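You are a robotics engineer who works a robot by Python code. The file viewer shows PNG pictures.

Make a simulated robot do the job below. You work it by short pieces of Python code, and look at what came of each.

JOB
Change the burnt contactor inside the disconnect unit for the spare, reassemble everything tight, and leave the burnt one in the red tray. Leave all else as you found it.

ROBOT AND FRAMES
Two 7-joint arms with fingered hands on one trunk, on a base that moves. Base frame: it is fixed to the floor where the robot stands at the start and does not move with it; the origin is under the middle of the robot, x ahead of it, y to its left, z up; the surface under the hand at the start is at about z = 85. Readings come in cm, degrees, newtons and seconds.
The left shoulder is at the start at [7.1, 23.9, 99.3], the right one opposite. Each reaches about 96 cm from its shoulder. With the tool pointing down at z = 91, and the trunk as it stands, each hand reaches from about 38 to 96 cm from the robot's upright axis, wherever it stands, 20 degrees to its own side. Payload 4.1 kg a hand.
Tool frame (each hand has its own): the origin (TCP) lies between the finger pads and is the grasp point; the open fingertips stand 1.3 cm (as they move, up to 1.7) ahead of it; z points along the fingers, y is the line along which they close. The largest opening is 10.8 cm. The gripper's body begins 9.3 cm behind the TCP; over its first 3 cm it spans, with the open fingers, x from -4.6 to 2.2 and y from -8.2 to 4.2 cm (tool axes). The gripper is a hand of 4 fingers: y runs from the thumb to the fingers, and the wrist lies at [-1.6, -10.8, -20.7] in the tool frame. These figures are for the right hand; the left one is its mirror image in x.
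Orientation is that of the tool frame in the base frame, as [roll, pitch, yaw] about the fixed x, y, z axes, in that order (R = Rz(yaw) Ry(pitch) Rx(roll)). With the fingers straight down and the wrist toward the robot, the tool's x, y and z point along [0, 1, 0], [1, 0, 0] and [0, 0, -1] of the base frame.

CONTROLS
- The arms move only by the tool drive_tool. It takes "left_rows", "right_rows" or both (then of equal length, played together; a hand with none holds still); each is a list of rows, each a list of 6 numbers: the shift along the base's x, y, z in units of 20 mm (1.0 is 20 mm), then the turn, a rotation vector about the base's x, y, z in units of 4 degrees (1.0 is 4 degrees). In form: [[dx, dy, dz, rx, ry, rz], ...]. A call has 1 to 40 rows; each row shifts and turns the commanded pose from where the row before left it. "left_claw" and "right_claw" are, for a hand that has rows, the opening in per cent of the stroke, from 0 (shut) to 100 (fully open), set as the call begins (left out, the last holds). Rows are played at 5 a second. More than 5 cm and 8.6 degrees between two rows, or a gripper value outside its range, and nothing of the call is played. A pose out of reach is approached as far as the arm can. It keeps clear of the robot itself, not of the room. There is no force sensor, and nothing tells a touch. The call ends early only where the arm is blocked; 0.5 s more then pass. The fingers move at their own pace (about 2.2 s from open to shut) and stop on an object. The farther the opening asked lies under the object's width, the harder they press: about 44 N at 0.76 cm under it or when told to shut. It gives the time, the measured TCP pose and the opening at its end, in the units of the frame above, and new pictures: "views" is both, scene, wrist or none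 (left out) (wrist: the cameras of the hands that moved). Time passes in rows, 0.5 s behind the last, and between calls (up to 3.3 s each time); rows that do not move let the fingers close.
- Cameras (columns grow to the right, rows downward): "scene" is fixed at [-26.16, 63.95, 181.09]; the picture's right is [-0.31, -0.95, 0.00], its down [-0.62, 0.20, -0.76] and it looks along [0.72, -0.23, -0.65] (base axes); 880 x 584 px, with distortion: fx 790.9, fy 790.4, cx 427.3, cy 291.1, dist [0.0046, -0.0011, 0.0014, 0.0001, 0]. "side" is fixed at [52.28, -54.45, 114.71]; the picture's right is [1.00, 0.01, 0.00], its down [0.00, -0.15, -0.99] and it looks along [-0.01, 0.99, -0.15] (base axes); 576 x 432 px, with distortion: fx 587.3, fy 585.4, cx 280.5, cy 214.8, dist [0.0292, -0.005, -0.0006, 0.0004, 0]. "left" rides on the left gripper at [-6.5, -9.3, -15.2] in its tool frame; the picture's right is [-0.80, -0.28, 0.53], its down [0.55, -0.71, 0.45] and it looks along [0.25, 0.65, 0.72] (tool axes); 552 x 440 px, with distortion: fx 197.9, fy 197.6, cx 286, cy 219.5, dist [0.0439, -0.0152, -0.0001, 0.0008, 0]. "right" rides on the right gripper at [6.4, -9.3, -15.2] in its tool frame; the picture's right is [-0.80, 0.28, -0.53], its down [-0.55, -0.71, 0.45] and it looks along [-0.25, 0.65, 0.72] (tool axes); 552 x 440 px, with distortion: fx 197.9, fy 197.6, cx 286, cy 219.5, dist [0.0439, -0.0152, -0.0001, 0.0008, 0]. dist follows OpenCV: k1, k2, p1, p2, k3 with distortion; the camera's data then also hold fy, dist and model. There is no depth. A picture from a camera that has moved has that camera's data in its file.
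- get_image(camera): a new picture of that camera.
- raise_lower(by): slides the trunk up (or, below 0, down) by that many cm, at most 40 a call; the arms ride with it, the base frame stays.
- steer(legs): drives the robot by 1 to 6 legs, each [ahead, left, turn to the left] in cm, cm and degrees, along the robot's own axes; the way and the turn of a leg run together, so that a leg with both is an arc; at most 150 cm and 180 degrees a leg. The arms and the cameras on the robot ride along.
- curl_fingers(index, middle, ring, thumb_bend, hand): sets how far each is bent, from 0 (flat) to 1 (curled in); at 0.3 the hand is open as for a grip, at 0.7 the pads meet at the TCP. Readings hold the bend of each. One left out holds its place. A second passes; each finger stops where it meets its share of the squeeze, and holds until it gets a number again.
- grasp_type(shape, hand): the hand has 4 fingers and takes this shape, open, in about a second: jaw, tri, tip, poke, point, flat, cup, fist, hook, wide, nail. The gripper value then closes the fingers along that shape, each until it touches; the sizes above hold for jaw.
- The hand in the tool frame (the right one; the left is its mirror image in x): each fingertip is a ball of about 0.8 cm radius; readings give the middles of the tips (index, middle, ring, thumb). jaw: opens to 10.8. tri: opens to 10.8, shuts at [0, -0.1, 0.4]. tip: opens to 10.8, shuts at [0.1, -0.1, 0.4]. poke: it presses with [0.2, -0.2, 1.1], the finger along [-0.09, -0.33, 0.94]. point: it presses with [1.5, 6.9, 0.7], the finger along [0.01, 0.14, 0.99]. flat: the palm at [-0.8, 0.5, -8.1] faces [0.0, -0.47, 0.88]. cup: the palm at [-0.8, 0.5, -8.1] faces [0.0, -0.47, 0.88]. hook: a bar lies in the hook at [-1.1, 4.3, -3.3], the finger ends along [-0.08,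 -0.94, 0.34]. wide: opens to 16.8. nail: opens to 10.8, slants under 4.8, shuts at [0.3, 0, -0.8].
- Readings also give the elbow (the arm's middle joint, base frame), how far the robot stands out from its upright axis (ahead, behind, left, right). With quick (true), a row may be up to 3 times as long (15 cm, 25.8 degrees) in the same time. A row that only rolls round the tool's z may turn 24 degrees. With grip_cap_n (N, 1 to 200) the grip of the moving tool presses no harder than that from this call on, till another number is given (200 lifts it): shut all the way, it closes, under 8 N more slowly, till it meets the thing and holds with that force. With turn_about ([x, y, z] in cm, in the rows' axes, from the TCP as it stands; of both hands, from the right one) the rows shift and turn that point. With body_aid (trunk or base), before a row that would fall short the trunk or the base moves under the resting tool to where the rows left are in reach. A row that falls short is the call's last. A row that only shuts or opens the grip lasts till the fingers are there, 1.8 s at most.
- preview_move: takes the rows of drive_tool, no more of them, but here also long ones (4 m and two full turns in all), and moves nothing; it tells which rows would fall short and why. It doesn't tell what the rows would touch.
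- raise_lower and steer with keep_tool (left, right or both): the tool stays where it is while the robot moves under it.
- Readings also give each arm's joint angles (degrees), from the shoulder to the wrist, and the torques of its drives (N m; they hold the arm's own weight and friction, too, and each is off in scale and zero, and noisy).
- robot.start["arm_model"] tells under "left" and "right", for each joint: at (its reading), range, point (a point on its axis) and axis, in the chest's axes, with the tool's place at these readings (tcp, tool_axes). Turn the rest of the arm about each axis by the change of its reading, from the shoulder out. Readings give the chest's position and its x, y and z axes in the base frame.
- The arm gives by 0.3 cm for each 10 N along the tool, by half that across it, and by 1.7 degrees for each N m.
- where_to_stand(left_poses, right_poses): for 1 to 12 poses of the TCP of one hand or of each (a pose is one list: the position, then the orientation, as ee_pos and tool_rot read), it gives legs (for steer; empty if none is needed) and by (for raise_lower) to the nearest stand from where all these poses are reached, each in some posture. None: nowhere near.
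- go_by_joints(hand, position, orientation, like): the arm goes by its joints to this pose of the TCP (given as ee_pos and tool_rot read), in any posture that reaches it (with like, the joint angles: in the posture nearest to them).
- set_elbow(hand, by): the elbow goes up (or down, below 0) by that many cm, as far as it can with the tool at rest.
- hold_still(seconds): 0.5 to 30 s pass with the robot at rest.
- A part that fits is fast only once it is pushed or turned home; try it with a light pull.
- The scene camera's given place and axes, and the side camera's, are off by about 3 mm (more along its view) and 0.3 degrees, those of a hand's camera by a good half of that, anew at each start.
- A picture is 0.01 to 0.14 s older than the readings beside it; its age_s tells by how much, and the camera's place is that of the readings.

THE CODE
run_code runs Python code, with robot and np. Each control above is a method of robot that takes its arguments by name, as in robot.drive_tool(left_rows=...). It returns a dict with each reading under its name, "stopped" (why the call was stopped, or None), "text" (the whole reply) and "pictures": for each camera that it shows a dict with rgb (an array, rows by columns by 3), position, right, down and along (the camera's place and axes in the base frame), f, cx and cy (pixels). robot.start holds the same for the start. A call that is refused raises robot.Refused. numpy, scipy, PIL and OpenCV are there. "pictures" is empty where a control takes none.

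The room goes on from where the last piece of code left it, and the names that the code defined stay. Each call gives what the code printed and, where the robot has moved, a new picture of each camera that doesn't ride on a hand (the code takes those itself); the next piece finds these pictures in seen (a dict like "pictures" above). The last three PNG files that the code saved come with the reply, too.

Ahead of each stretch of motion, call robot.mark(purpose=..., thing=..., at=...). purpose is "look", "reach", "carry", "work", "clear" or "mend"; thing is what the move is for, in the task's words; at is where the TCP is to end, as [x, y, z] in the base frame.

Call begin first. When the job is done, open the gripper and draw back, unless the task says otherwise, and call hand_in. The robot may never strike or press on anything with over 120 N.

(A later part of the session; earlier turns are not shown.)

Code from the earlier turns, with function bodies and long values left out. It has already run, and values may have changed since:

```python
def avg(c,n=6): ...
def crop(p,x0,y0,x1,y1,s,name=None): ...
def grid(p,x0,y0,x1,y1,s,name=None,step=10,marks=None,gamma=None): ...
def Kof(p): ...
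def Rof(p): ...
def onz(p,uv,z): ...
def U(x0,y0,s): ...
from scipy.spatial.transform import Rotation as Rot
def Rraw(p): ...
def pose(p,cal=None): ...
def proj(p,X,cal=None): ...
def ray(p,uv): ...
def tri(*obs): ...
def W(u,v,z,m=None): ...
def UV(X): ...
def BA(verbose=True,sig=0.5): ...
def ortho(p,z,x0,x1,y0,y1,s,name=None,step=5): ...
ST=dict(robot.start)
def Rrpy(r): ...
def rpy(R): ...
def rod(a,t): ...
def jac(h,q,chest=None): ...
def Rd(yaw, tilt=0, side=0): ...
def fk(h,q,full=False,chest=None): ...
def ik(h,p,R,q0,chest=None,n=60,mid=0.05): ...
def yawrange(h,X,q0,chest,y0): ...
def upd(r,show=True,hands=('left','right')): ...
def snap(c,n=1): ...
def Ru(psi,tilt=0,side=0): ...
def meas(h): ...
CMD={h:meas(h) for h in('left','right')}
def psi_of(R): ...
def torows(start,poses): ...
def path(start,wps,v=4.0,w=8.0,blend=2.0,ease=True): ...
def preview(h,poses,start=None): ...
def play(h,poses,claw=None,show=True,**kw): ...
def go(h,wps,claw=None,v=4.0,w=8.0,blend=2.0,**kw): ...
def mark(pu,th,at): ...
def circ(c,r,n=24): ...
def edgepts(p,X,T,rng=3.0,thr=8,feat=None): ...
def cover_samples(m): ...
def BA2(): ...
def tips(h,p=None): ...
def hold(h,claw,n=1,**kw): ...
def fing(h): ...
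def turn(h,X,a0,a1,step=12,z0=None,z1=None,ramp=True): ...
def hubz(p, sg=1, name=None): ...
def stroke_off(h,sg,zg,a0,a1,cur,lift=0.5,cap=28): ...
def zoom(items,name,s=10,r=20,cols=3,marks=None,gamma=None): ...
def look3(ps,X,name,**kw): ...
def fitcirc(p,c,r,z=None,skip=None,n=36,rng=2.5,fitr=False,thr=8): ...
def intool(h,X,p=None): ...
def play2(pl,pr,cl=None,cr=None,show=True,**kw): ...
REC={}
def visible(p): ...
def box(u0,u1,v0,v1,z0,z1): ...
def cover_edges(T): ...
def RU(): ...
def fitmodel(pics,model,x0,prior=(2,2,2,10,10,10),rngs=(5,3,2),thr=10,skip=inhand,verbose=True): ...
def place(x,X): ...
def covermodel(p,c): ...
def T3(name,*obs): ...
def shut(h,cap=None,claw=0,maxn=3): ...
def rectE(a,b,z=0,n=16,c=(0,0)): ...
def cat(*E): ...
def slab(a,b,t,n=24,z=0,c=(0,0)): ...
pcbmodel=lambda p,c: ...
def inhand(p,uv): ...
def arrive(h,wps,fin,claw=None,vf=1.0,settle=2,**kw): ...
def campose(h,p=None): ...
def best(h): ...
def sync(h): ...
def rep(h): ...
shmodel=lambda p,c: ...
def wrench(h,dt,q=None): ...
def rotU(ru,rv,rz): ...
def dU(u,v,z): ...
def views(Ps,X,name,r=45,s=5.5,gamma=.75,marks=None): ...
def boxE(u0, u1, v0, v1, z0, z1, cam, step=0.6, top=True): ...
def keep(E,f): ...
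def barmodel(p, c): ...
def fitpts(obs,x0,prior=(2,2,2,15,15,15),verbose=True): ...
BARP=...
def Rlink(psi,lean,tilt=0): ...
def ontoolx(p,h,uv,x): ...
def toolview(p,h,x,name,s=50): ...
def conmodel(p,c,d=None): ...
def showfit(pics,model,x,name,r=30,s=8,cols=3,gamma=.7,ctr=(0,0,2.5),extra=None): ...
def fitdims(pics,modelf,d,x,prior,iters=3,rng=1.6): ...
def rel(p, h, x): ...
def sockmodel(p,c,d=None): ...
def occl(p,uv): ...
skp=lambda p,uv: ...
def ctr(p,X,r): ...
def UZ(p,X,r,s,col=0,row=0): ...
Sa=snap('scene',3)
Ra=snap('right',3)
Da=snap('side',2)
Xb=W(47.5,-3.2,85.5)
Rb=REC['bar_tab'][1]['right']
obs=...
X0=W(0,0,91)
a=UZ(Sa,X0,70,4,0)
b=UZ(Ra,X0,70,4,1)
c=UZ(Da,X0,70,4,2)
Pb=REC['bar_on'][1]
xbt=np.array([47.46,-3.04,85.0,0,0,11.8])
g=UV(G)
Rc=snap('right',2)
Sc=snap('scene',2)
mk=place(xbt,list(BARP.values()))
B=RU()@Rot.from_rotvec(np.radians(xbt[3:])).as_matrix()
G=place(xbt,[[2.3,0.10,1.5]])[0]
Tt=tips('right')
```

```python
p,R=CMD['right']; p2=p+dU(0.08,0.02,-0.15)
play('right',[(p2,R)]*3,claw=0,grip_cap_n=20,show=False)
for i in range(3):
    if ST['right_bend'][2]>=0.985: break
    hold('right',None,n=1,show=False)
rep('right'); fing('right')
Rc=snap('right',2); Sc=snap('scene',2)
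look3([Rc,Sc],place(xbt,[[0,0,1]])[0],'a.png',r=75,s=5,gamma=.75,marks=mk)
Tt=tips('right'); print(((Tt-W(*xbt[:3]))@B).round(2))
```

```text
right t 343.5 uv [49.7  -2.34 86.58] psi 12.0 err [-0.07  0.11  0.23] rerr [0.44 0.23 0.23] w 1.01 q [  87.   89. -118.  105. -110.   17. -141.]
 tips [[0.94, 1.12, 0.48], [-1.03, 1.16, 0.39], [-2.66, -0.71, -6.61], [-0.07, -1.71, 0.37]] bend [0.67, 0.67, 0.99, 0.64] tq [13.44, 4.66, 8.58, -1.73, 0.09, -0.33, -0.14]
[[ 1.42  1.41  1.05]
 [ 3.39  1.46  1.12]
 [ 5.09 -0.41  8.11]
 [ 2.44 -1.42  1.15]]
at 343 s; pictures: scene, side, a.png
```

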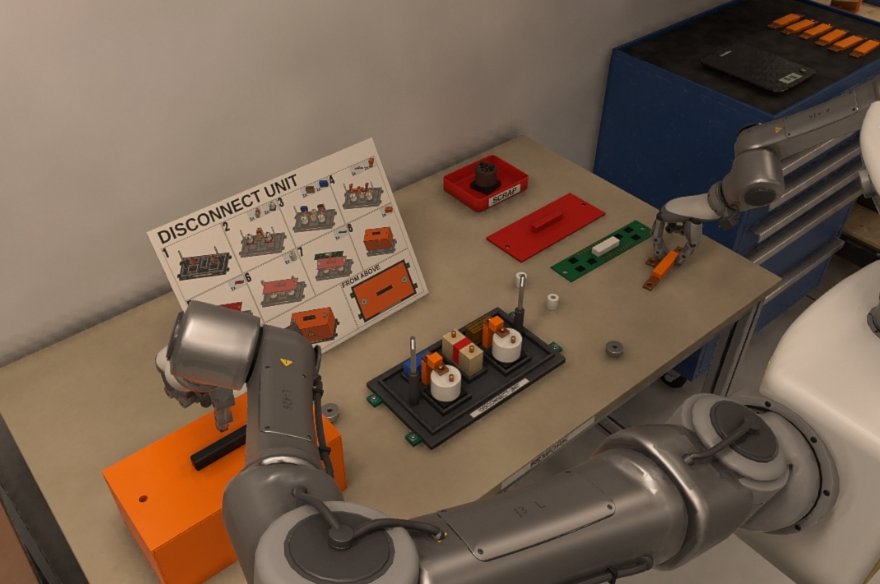

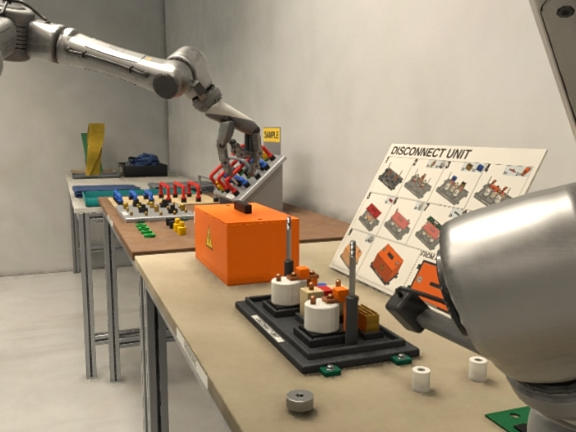

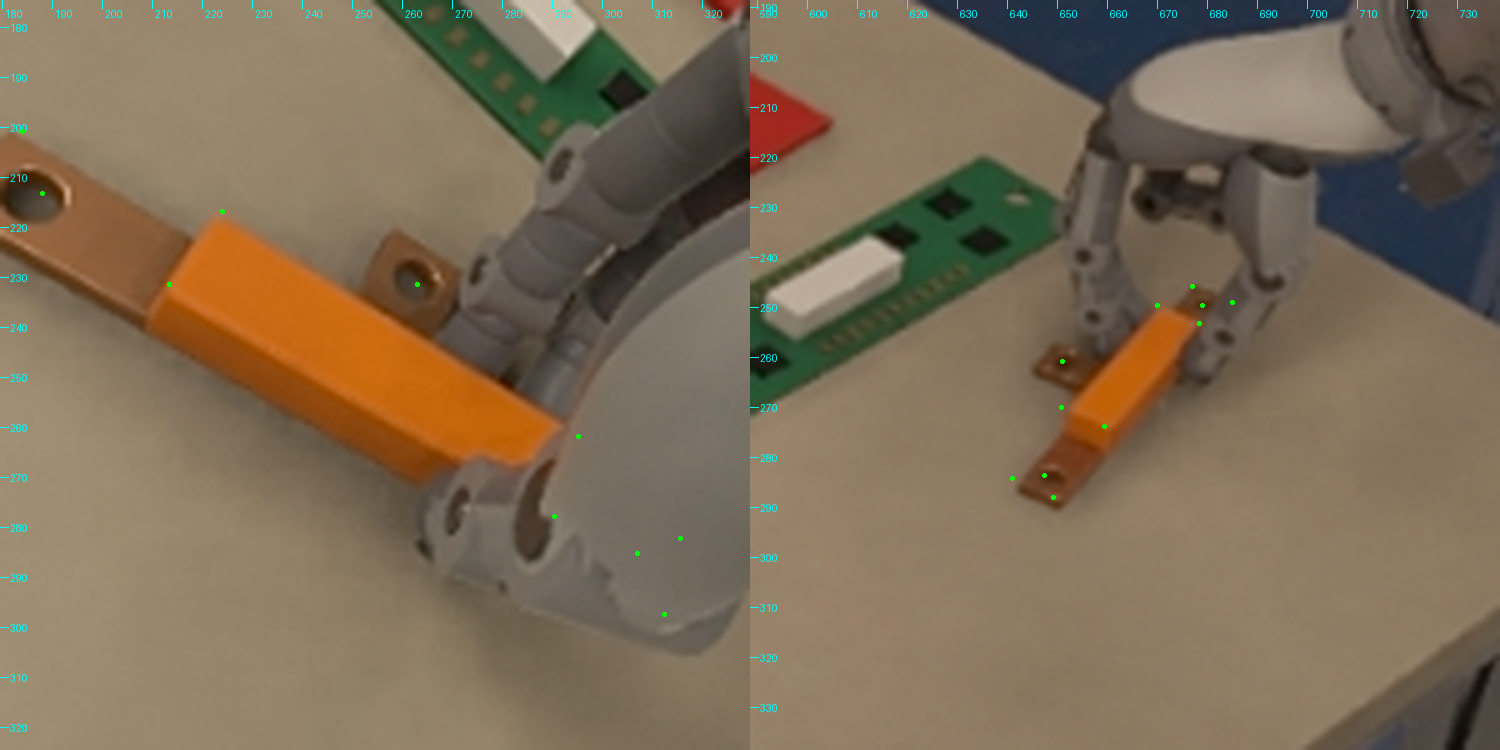

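```python
mark('carry','busbar',W(2.35,-3.3,92.7))
p,R=CMD['right']; g=UV(p)
wps=[(W(g[0],g[1],89.5),R,1.5),(W(38,-4,101),Ru(8),3.5),(W(18,-4.5,104),Ru(0),3.5),(W(4.5,-3.6,103.5),Ru(0),3.5),(W(2.35,-3.3,100),Ru(0),2.5),(W(2.35,-3.3,94.9),Ru(0),1.8)]
ok=arrive('right',wps,None,settle=2,blend=2)
fing('right')
Pv={c:snap(c,3) for c in ['right','side','scene']}
print(UV(campose('right',Pv['right'])[0]))
Xc=W(0,-3,93.5)
look3([Pv['right']],Xc,'a.png',r=95,s=6,gamma=.75,cols=1)
look3([Pv['side'],Pv['scene']],Xc,'b.png',r=55,s=8,gamma=.75,cols=2)
```

```text
right t 349.9 uv [ 2.14 -3.41 95.02] psi 0.3 err [-0.21 -0.11  0.12] rerr [ 0.22 -0.17  0.29] w 0.96 q [ 108.   27.  -99.  105. -115.   70.  -71.]
 tips [[0.98, 1.16, 0.4], [-0.94, 1.11, 0.47], [-2.72, -0.49, -7.1], [-0.07, -1.71, 0.37]] bend [0.67, 0.67, 1.0, 0.64] tq [20.3, 7.66, 8.68, -3.44, -0.61, 0.4, -0.2]
[ 2.11 -3.41 94.95]
at 350 s; pictures: scene, side, a.png, b.png
```

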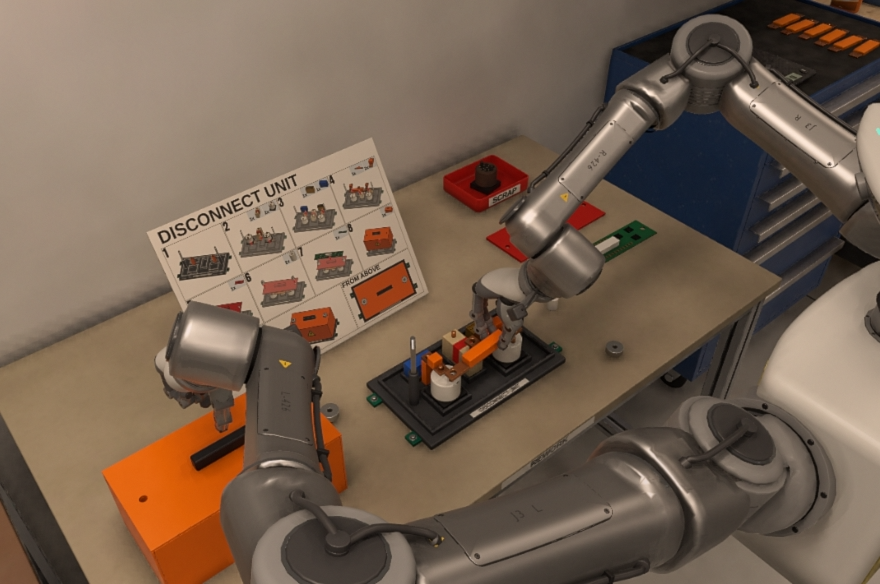

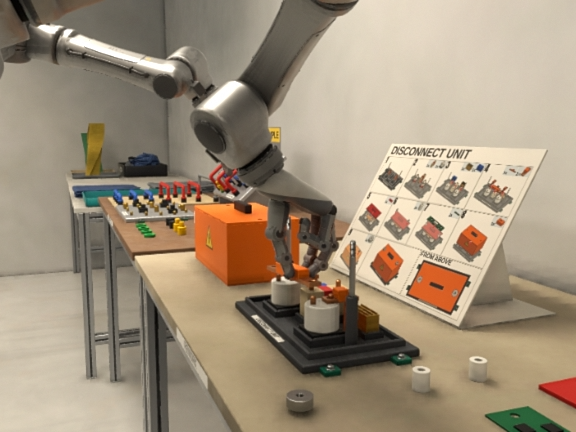

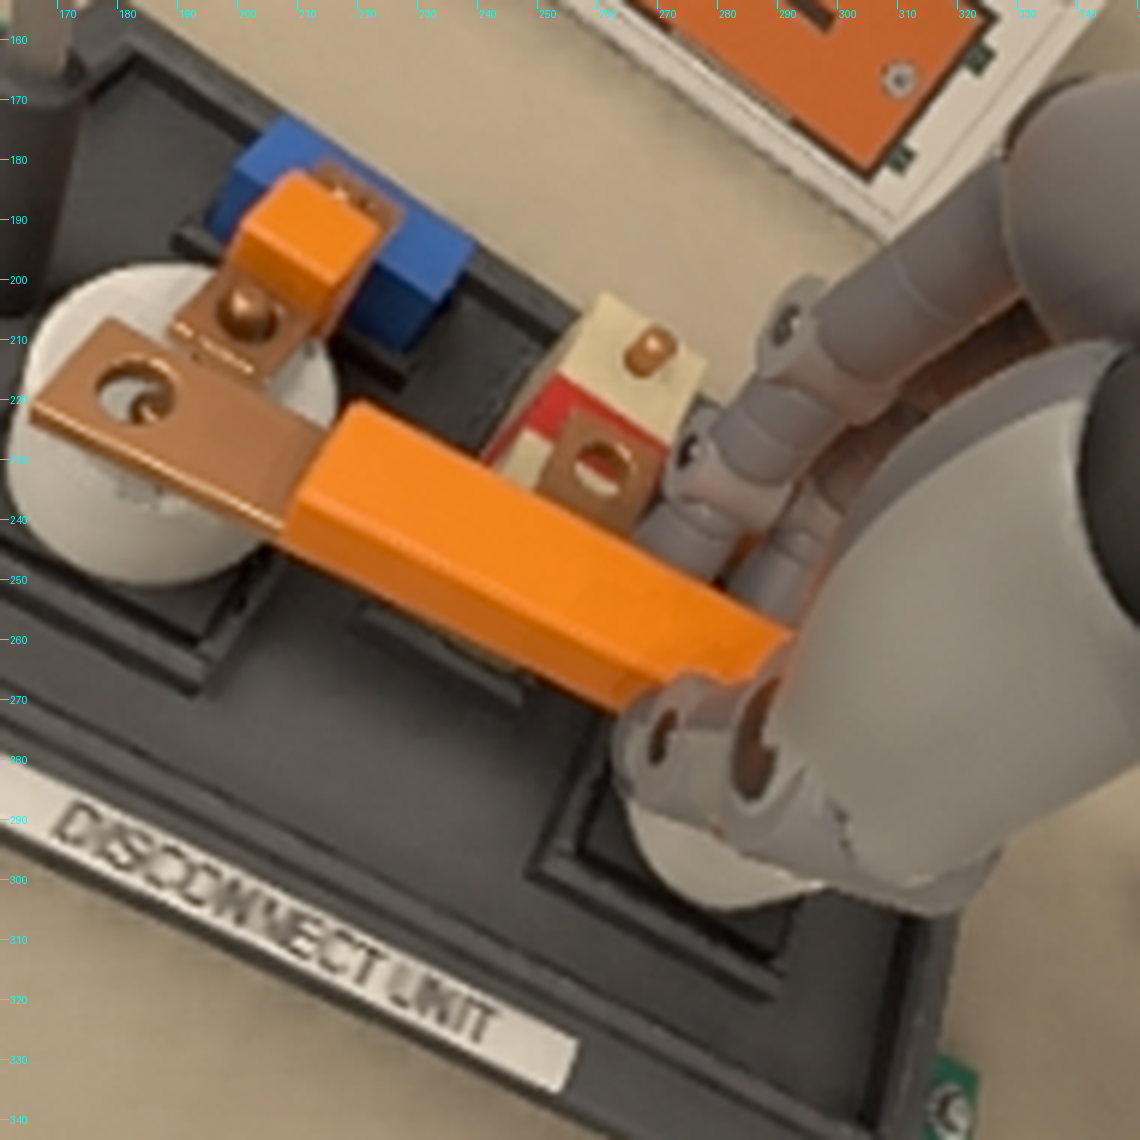

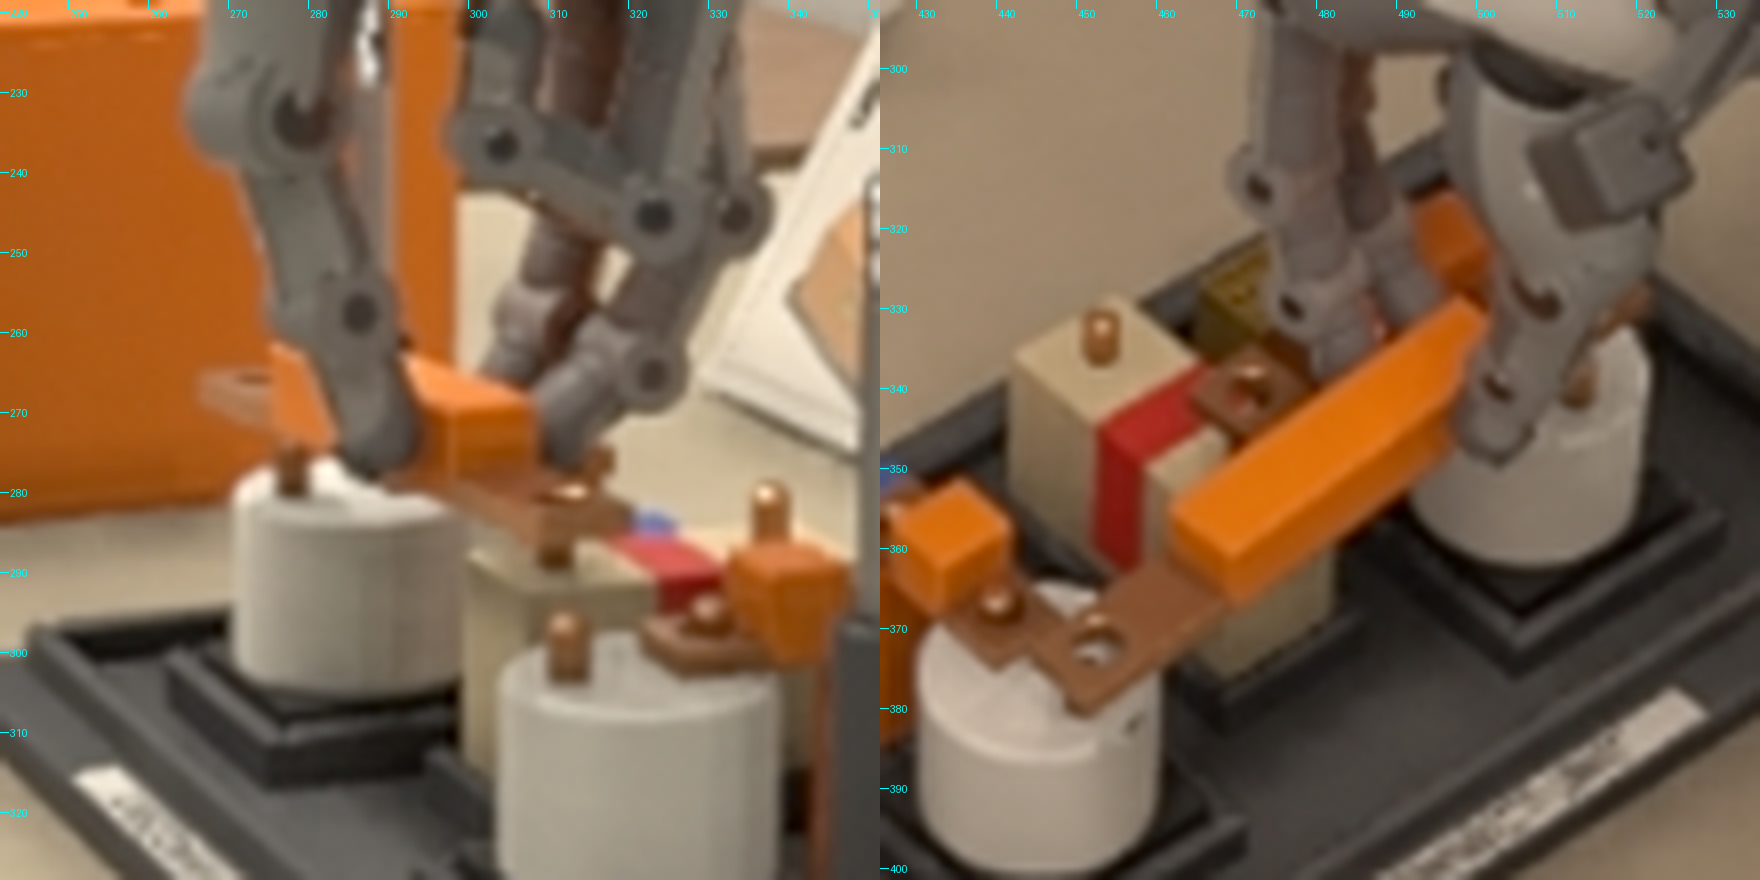

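```python
pr,pd,ps=Pv['right'],Pv['side'],Pv['scene']
a=UZ(pr,Xc,95,6); d=UZ(pd,Xc,55,8,0); s=UZ(ps,Xc,55,8,1)
obs=[(pr,BARP['hL'],a(136,390)),(pr,BARP['hT'],a(604,466)),(pr,BARP['bFL'],a(108,317)),(pr,BARP['bNL'],a(28,402)),(pr,BARP['sFL'],a(353,398)),(pr,BARP['sNL'],a(296,490)),
     (pd,BARP['hR'],d(565,493)),(pd,BARP['sNR'],d(452,415)),(pd,BARP['sFR'],d(535,404)),(pd,BARP['bNR'],d(540,519)),(pd,BARP['bFR'],d(628,505)),(pd,BARP['hL'],d(252,378)),(pd,BARP['bNL'],d(198,378)),(pd,BARP['sNL'],d(272,346)),
     (ps,BARP['hL'],s(1098,645)),(ps,BARP['hT'],s(1250,388)),(ps,BARP['sFL'],s(1170,510)),(ps,BARP['sNL'],s(1230,556)),(ps,BARP['bNL'],s(1083,703)),(ps,BARP['sFR'],s(1462,294))]
xb=fitpts(obs,[-0.2,-3.6,93.4,0,0,2])
for k in ['hL','hT','hR']: print(k,UV(place(xb,[BARP[k]])[0]))
mk=place(xb,list(BARP.values()))
PINS=np.array([W(-6.62,-3.52,92.05),W(6.58,-3.5,92.05),W(-0.08,-0.83,92.05),W(-6.62,-3.52,91.2),W(6.58,-3.5,91.2),W(-0.08,-0.83,91.2)])
look3([pr],Xc,'a.png',r=95,s=6,gamma=.75,cols=1,marks=np.vstack([mk,PINS]))
look3([pd,ps],Xc,'b.png',r=55,s=8,gamma=.75,cols=2,marks=np.vstack([mk,PINS]))
```

```text
fit [-0.22 -3.78 93.34  1.74 -3.23  2.69] res [-0.1, 0.2, 0.0, 0.5, -0.1, -0.1, 0.6, 0.1, 0.1, 0.3, -0.6, 0.7, -0.3, 0.8, -0.6, -0.2, 0.3, -0.4, 0.3, -0.3, 0.5, -0.2, 1.0, -0.2, 0.6, -0.5, -0.5, -0.3, -0.5, 0.0, -0.3, 0.4, -0.9, -0.3, -0.4, 0.3, 0.7, -0.8, -0.5, 0.4]
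hL [-6.85 -4.1  93.38]
hT [-0.37 -1.15 93.84]
hR [ 6.36 -3.49 94.14]
at 350 s; pictures: a.png, b.png
```

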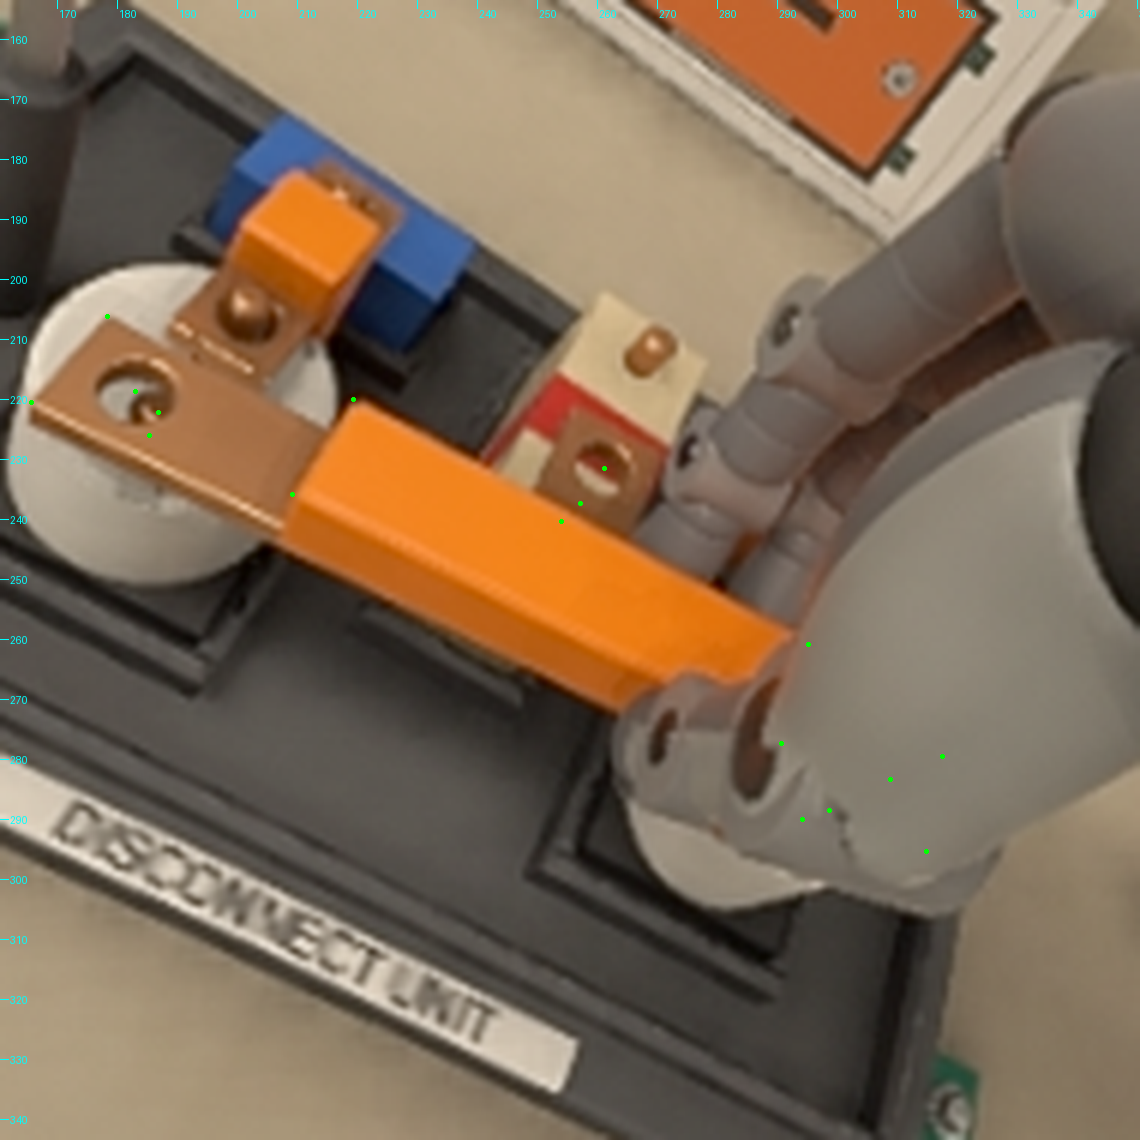

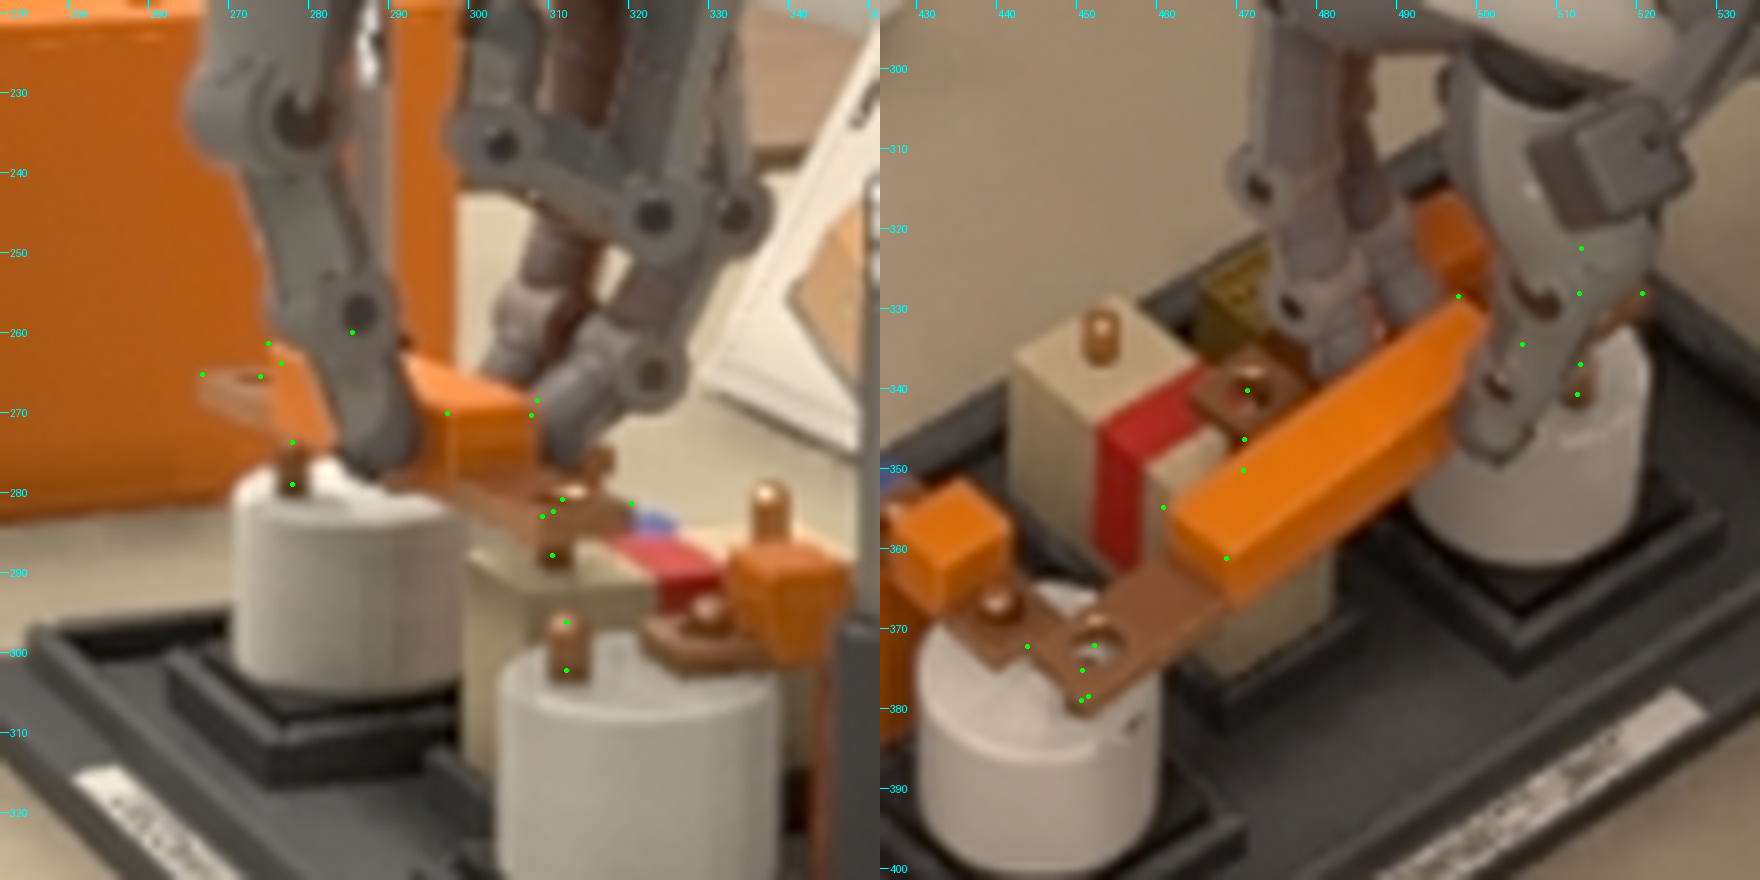

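```python
def Bof(x): return RU()@Rot.from_rotvec(np.radians(x[3:])).as_matrix()
def objmove(h,x0,x1):
    x0=np.array(x0,float); x1=np.array(x1,float); dR=Bof(x1)@Bof(x0).T; p,R=CMD[h]
    return W(*x1[:3])+dR@(p-W(*x0[:3])),dR@R
tq_free=np.array(ST['right_joint torques'])
relb=rel(pr,'right',xb)
T=objmove('right',xb,[-0.04,-3.5,92.4,0.5,0,0])
go('right',[T],v=0.5,w=2,blend=0)
Pv={c:snap(c,3) for c in ['right','side','scene']}
pr,pd,ps=Pv['right'],Pv['side'],Pv['scene']
def xfrom(p,h,rl):
    T=campose(h,p); X=T[0]+T[1]@rl[0]; Bm=T[1]@rl[1]
    return np.r_[UV(X),np.degrees(Rot.from_matrix(RU().T@Bm).as_rotvec())]
xb2=xfrom(pr,'right',relb); print(xb2)
mk=place(xb2,list(BARP.values()))
look3([pr],Xc,'a.png',r=95,s=6,gamma=.75,cols=1,marks=np.vstack([mk,PINS]))
look3([pd,ps],Xc,'b.png',r=55,s=8,gamma=.75,cols=2,marks=np.vstack([mk,PINS]))
fing('right')
```

```text
right t 351.0 uv [ 2.51 -3.13 94.01] psi -2.5 err [-0.13 -0.02  0.21] rerr [0.16 0.12 0.12] w 0.93 q [ 106.   28.  -99.  105. -116.   68.  -68.]
[ 0.03 -3.46 92.5   0.26  0.02 -0.24]
 tips [[0.98, 1.16, 0.4], [-0.94, 1.11, 0.47], [-2.72, -0.49, -7.1], [-0.07, -1.71, 0.37]] bend [0.67, 0.67, 1.0, 0.64] tq [21.36, 7.26, 9.34, -2.65, -0.49, 0.59, -0.21]
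at 351 s; pictures: scene, side, a.png, b.png
```

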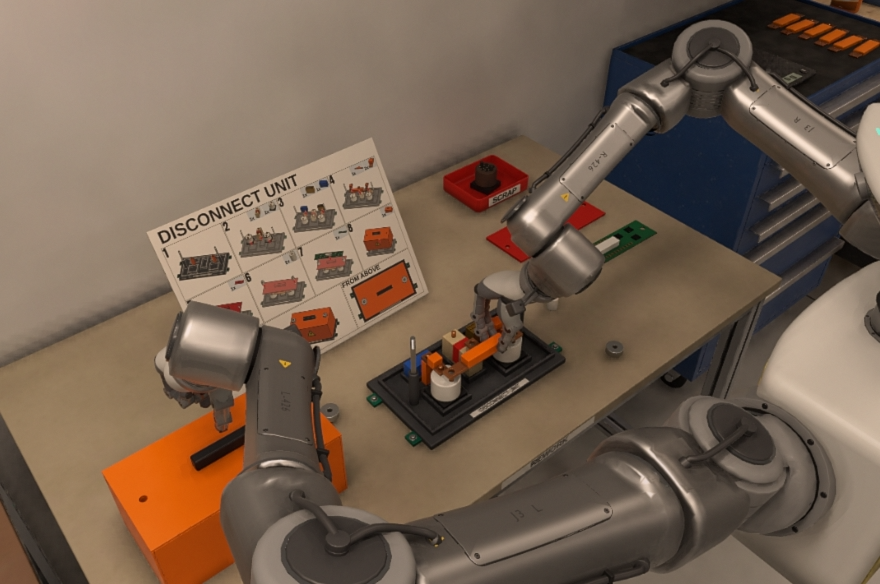

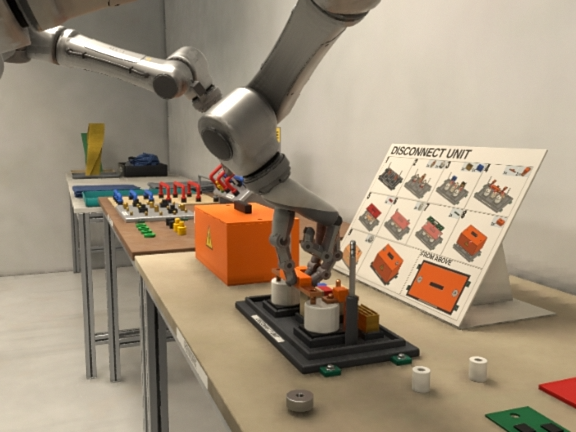

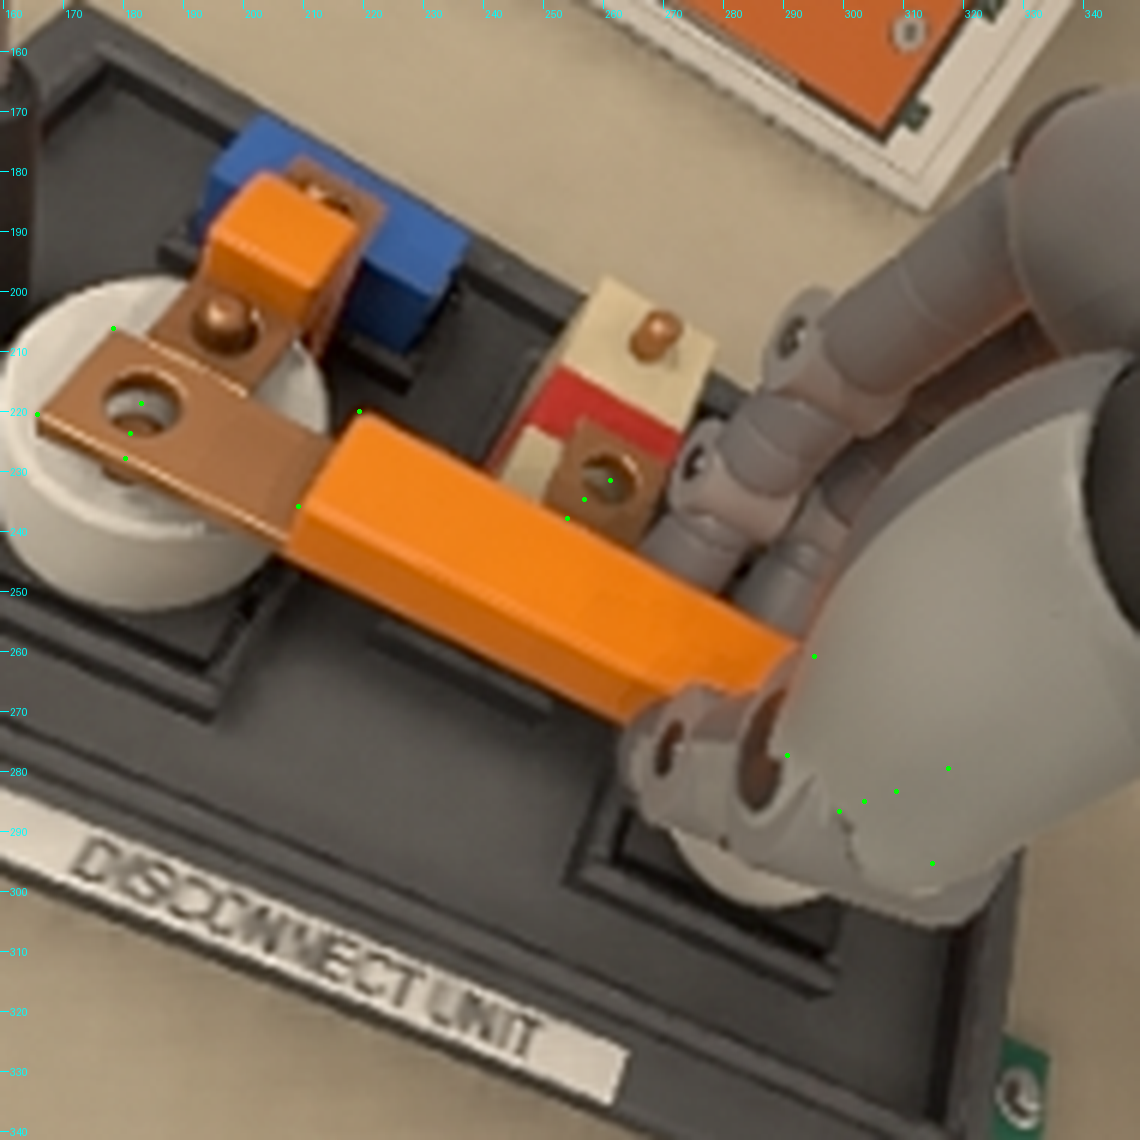

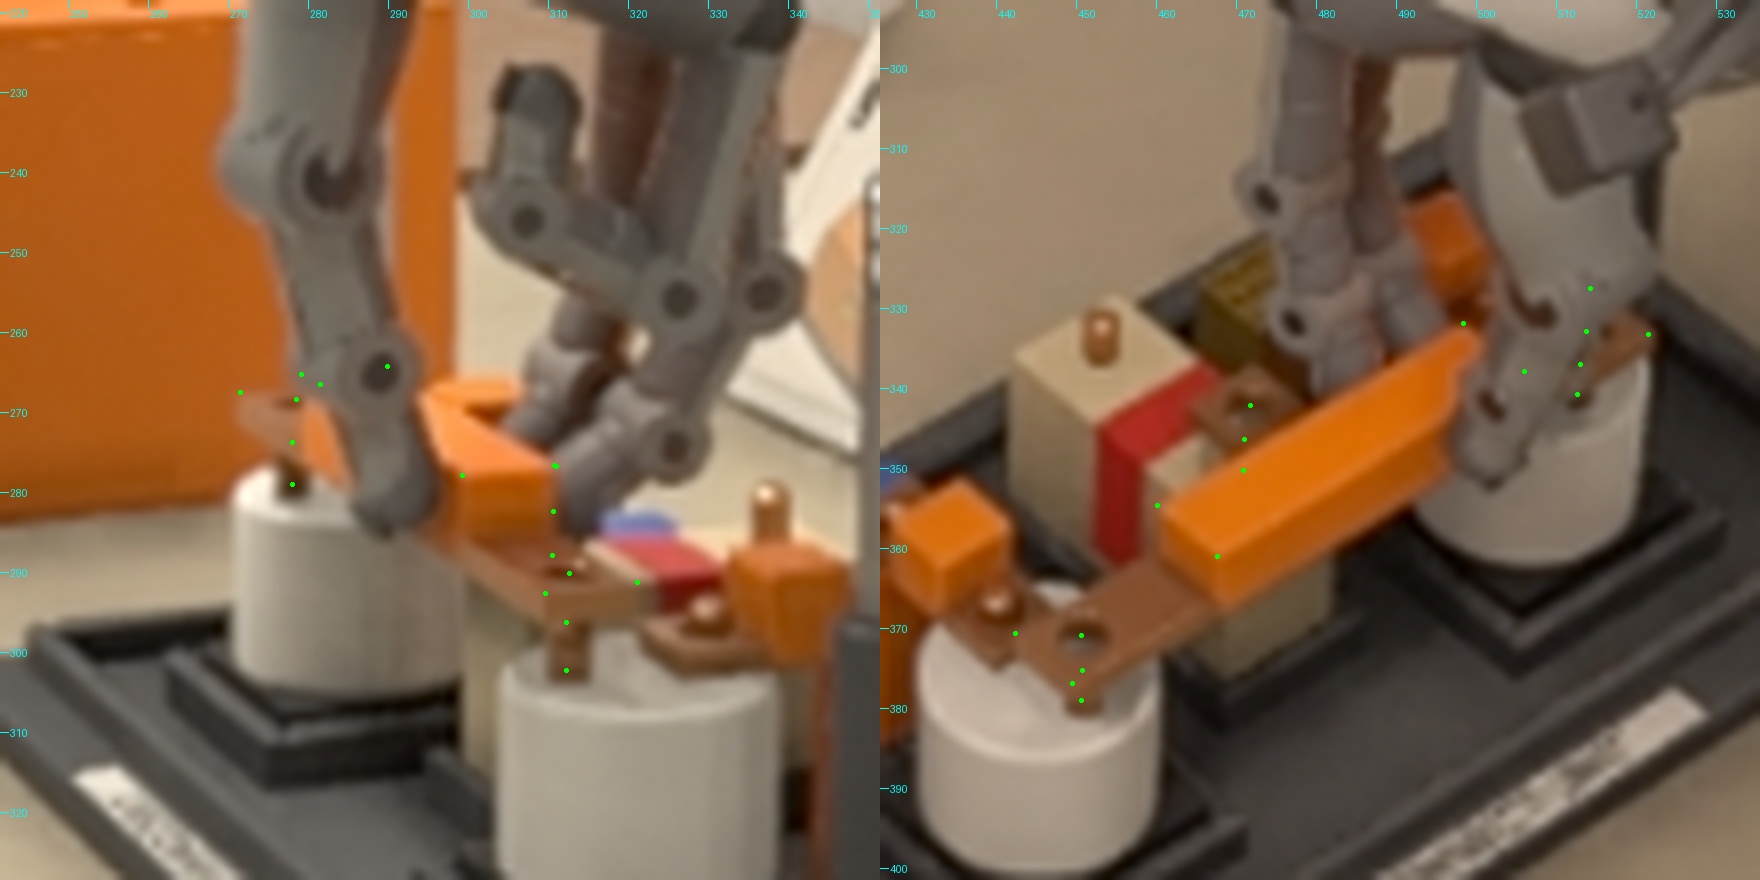

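```python
tq_free=np.array(ST['right_joint torques'])
p,R=CMD['right']
go('right',[(p+dU(-0.03,-0.03,-1.35),R)],v=0.35,blend=0)
Pv={c:snap(c,3) for c in ['right','side','scene']}
pr,pd,ps=Pv['right'],Pv['side'],Pv['scene']
xb2=xfrom(pr,'right',relb); print(xb2)
mk=place(xb2,list(BARP.values()))
look3([pr],Xc,'a.png',r=95,s=6,gamma=.75,cols=1,marks=np.vstack([mk]))
look3([pd,ps,REC['bar_on'][1]['side'],REC['bar_on'][1]['scene']],Xc,'b.png',r=55,s=7,gamma=.75,cols=2)
fing('right'); print(wrench('right',np.array(ST['right_joint torques'])-tq_free)[:2])
```

```text
right t 352.3 uv [ 2.57 -3.17 92.75] psi -2.4 err [-0.04 -0.03  0.3 ] rerr [ 0.19 -0.03  0.24] w 0.93 q [ 105.   28. -100.  105. -117.   68.  -67.]
[ 0.11 -3.44 91.32  0.36 -0.03 -0.09]
 tips [[0.98, 1.16, 0.4], [-0.91, 1.15, 0.38], [-2.72, -0.49, -7.1], [-0.07, -1.71, 0.37]] bend [0.67, 0.67, 1.0, 0.64] tq [19.31, 7.49, 8.05, -1.85, -0.28, 0.71, -0.2]
(array([ 1.21, -0.44, -3.14]), array([ 0.01,  0.09, -0.04]))
at 352 s; pictures: scene, side, a.png, b.png
```

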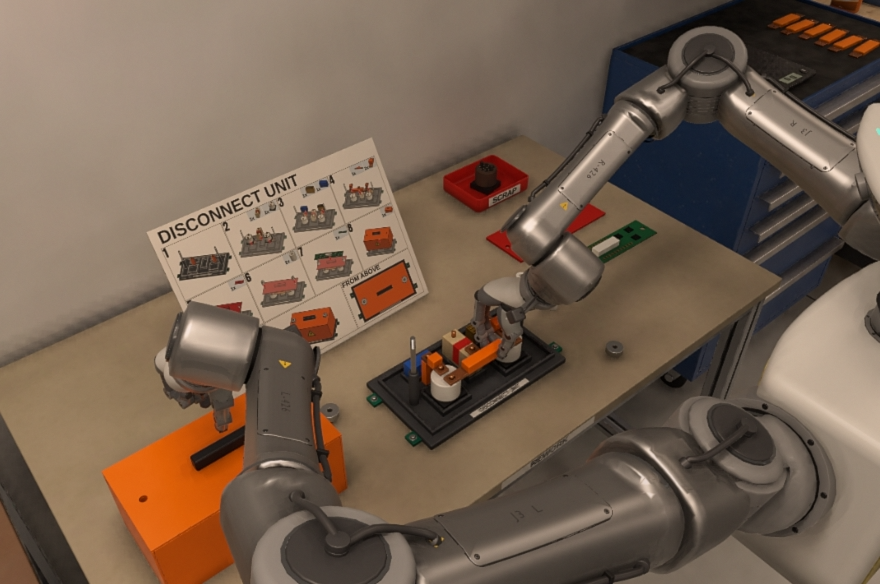

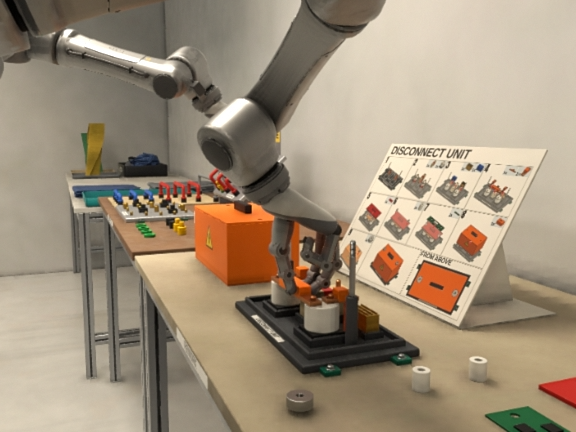

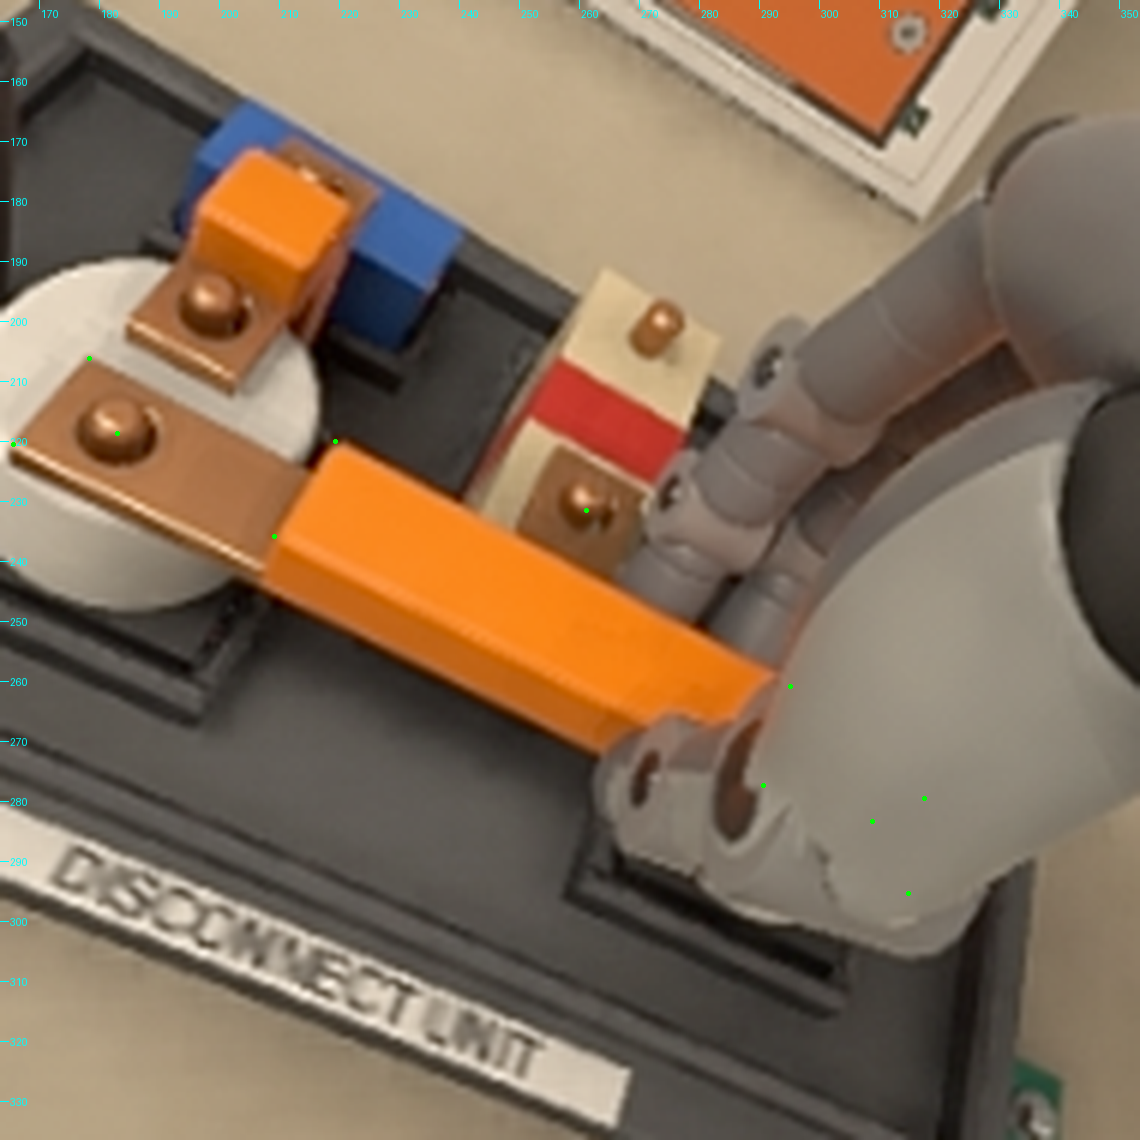

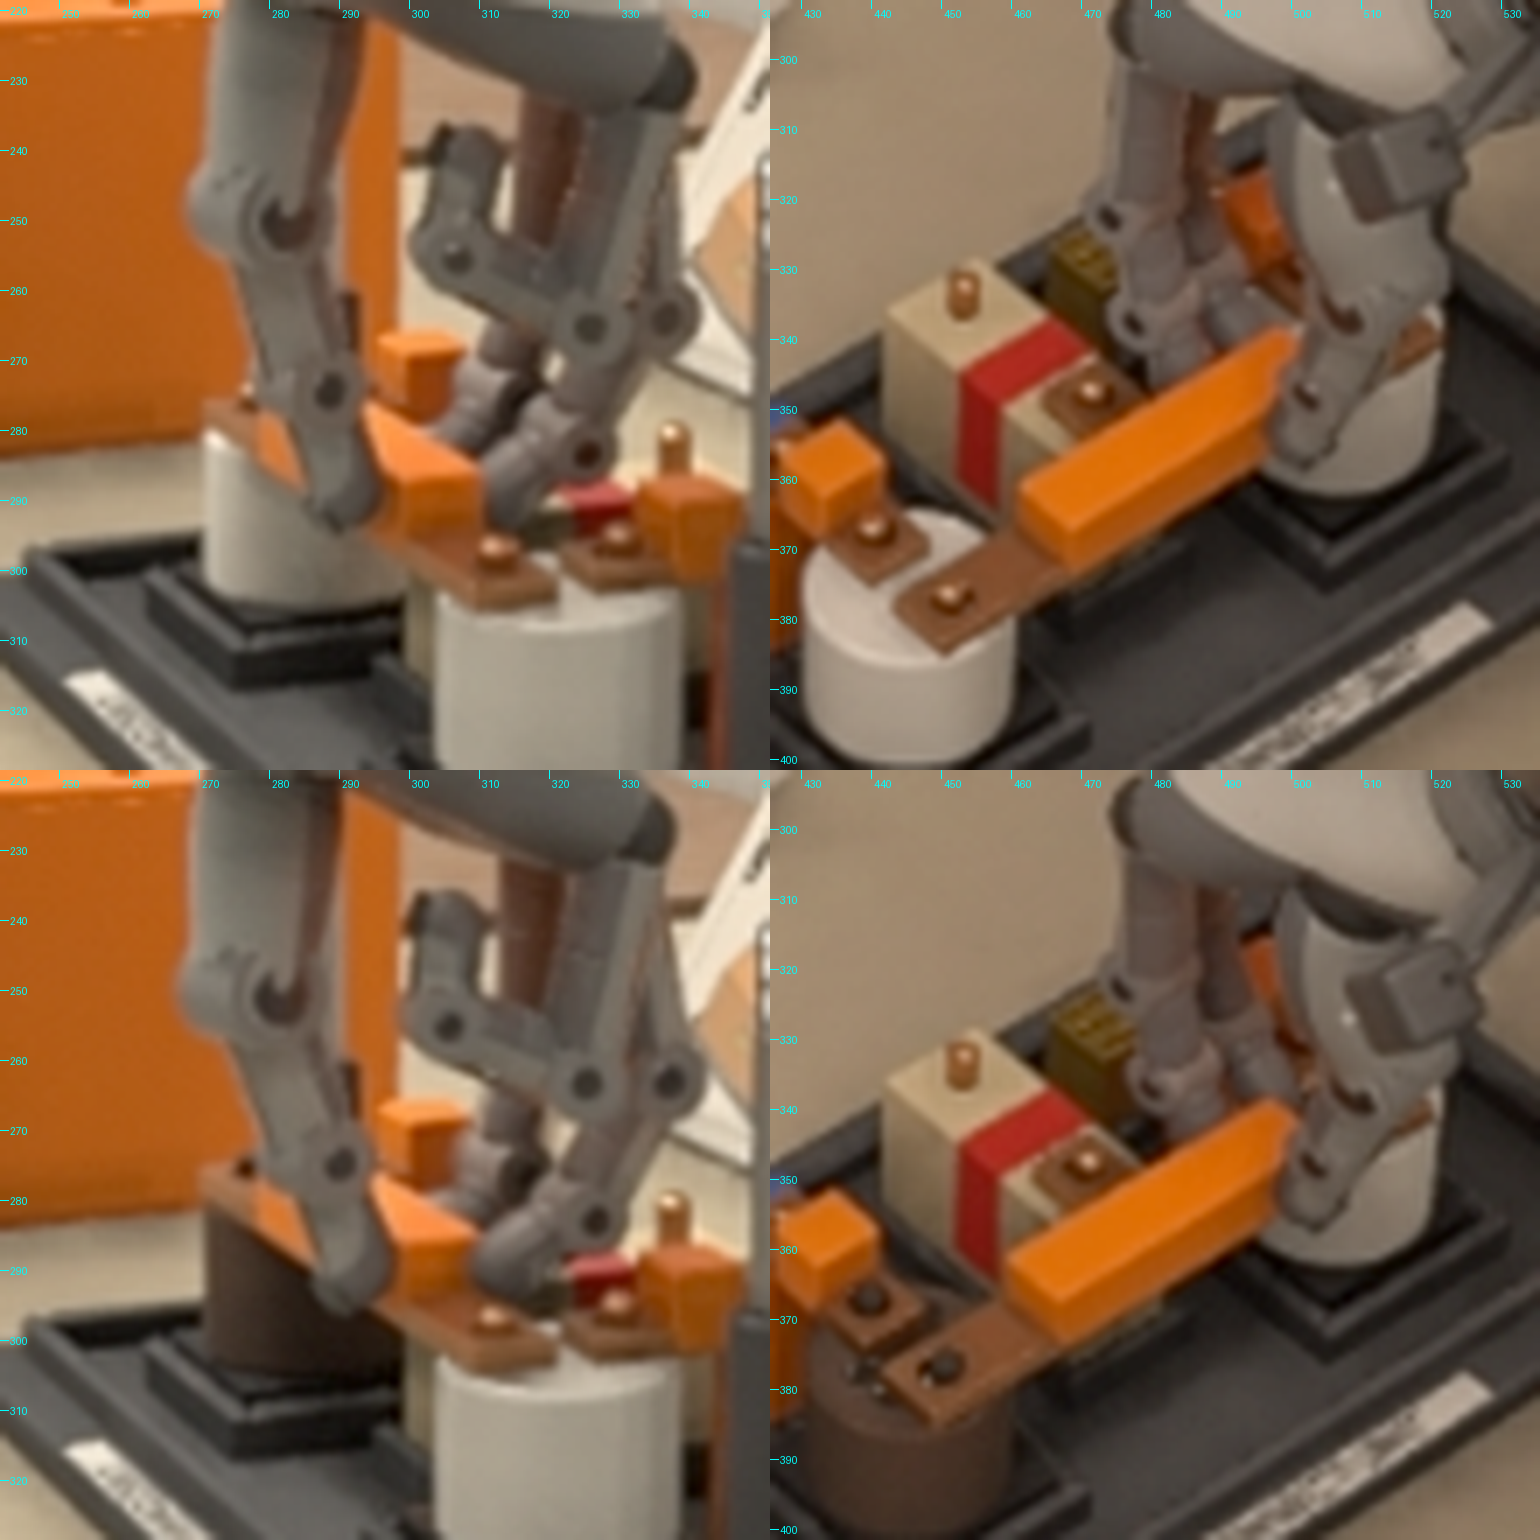

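```python
xs=fitmodel([Sc,REC['sh_tab'][1]],shmodel,[39.9,20.6,85.4,0,0,0.8],prior=(2,2,.05,.3,.3,10))
print(xs)
showfit([Sc,REC['sh_tab'][1]],shmodel,xs,'a.png',r=90,s=4,cols=2,ctr=(0,0,0))
```

```text
fit [39.88 20.56 85.43  0.49 -0.55  0.69]  scene n66 med0.15 right n52 med0.17
[39.88 20.56 85.43  0.49 -0.55  0.69]
at 352 s; pictures: a.png
```

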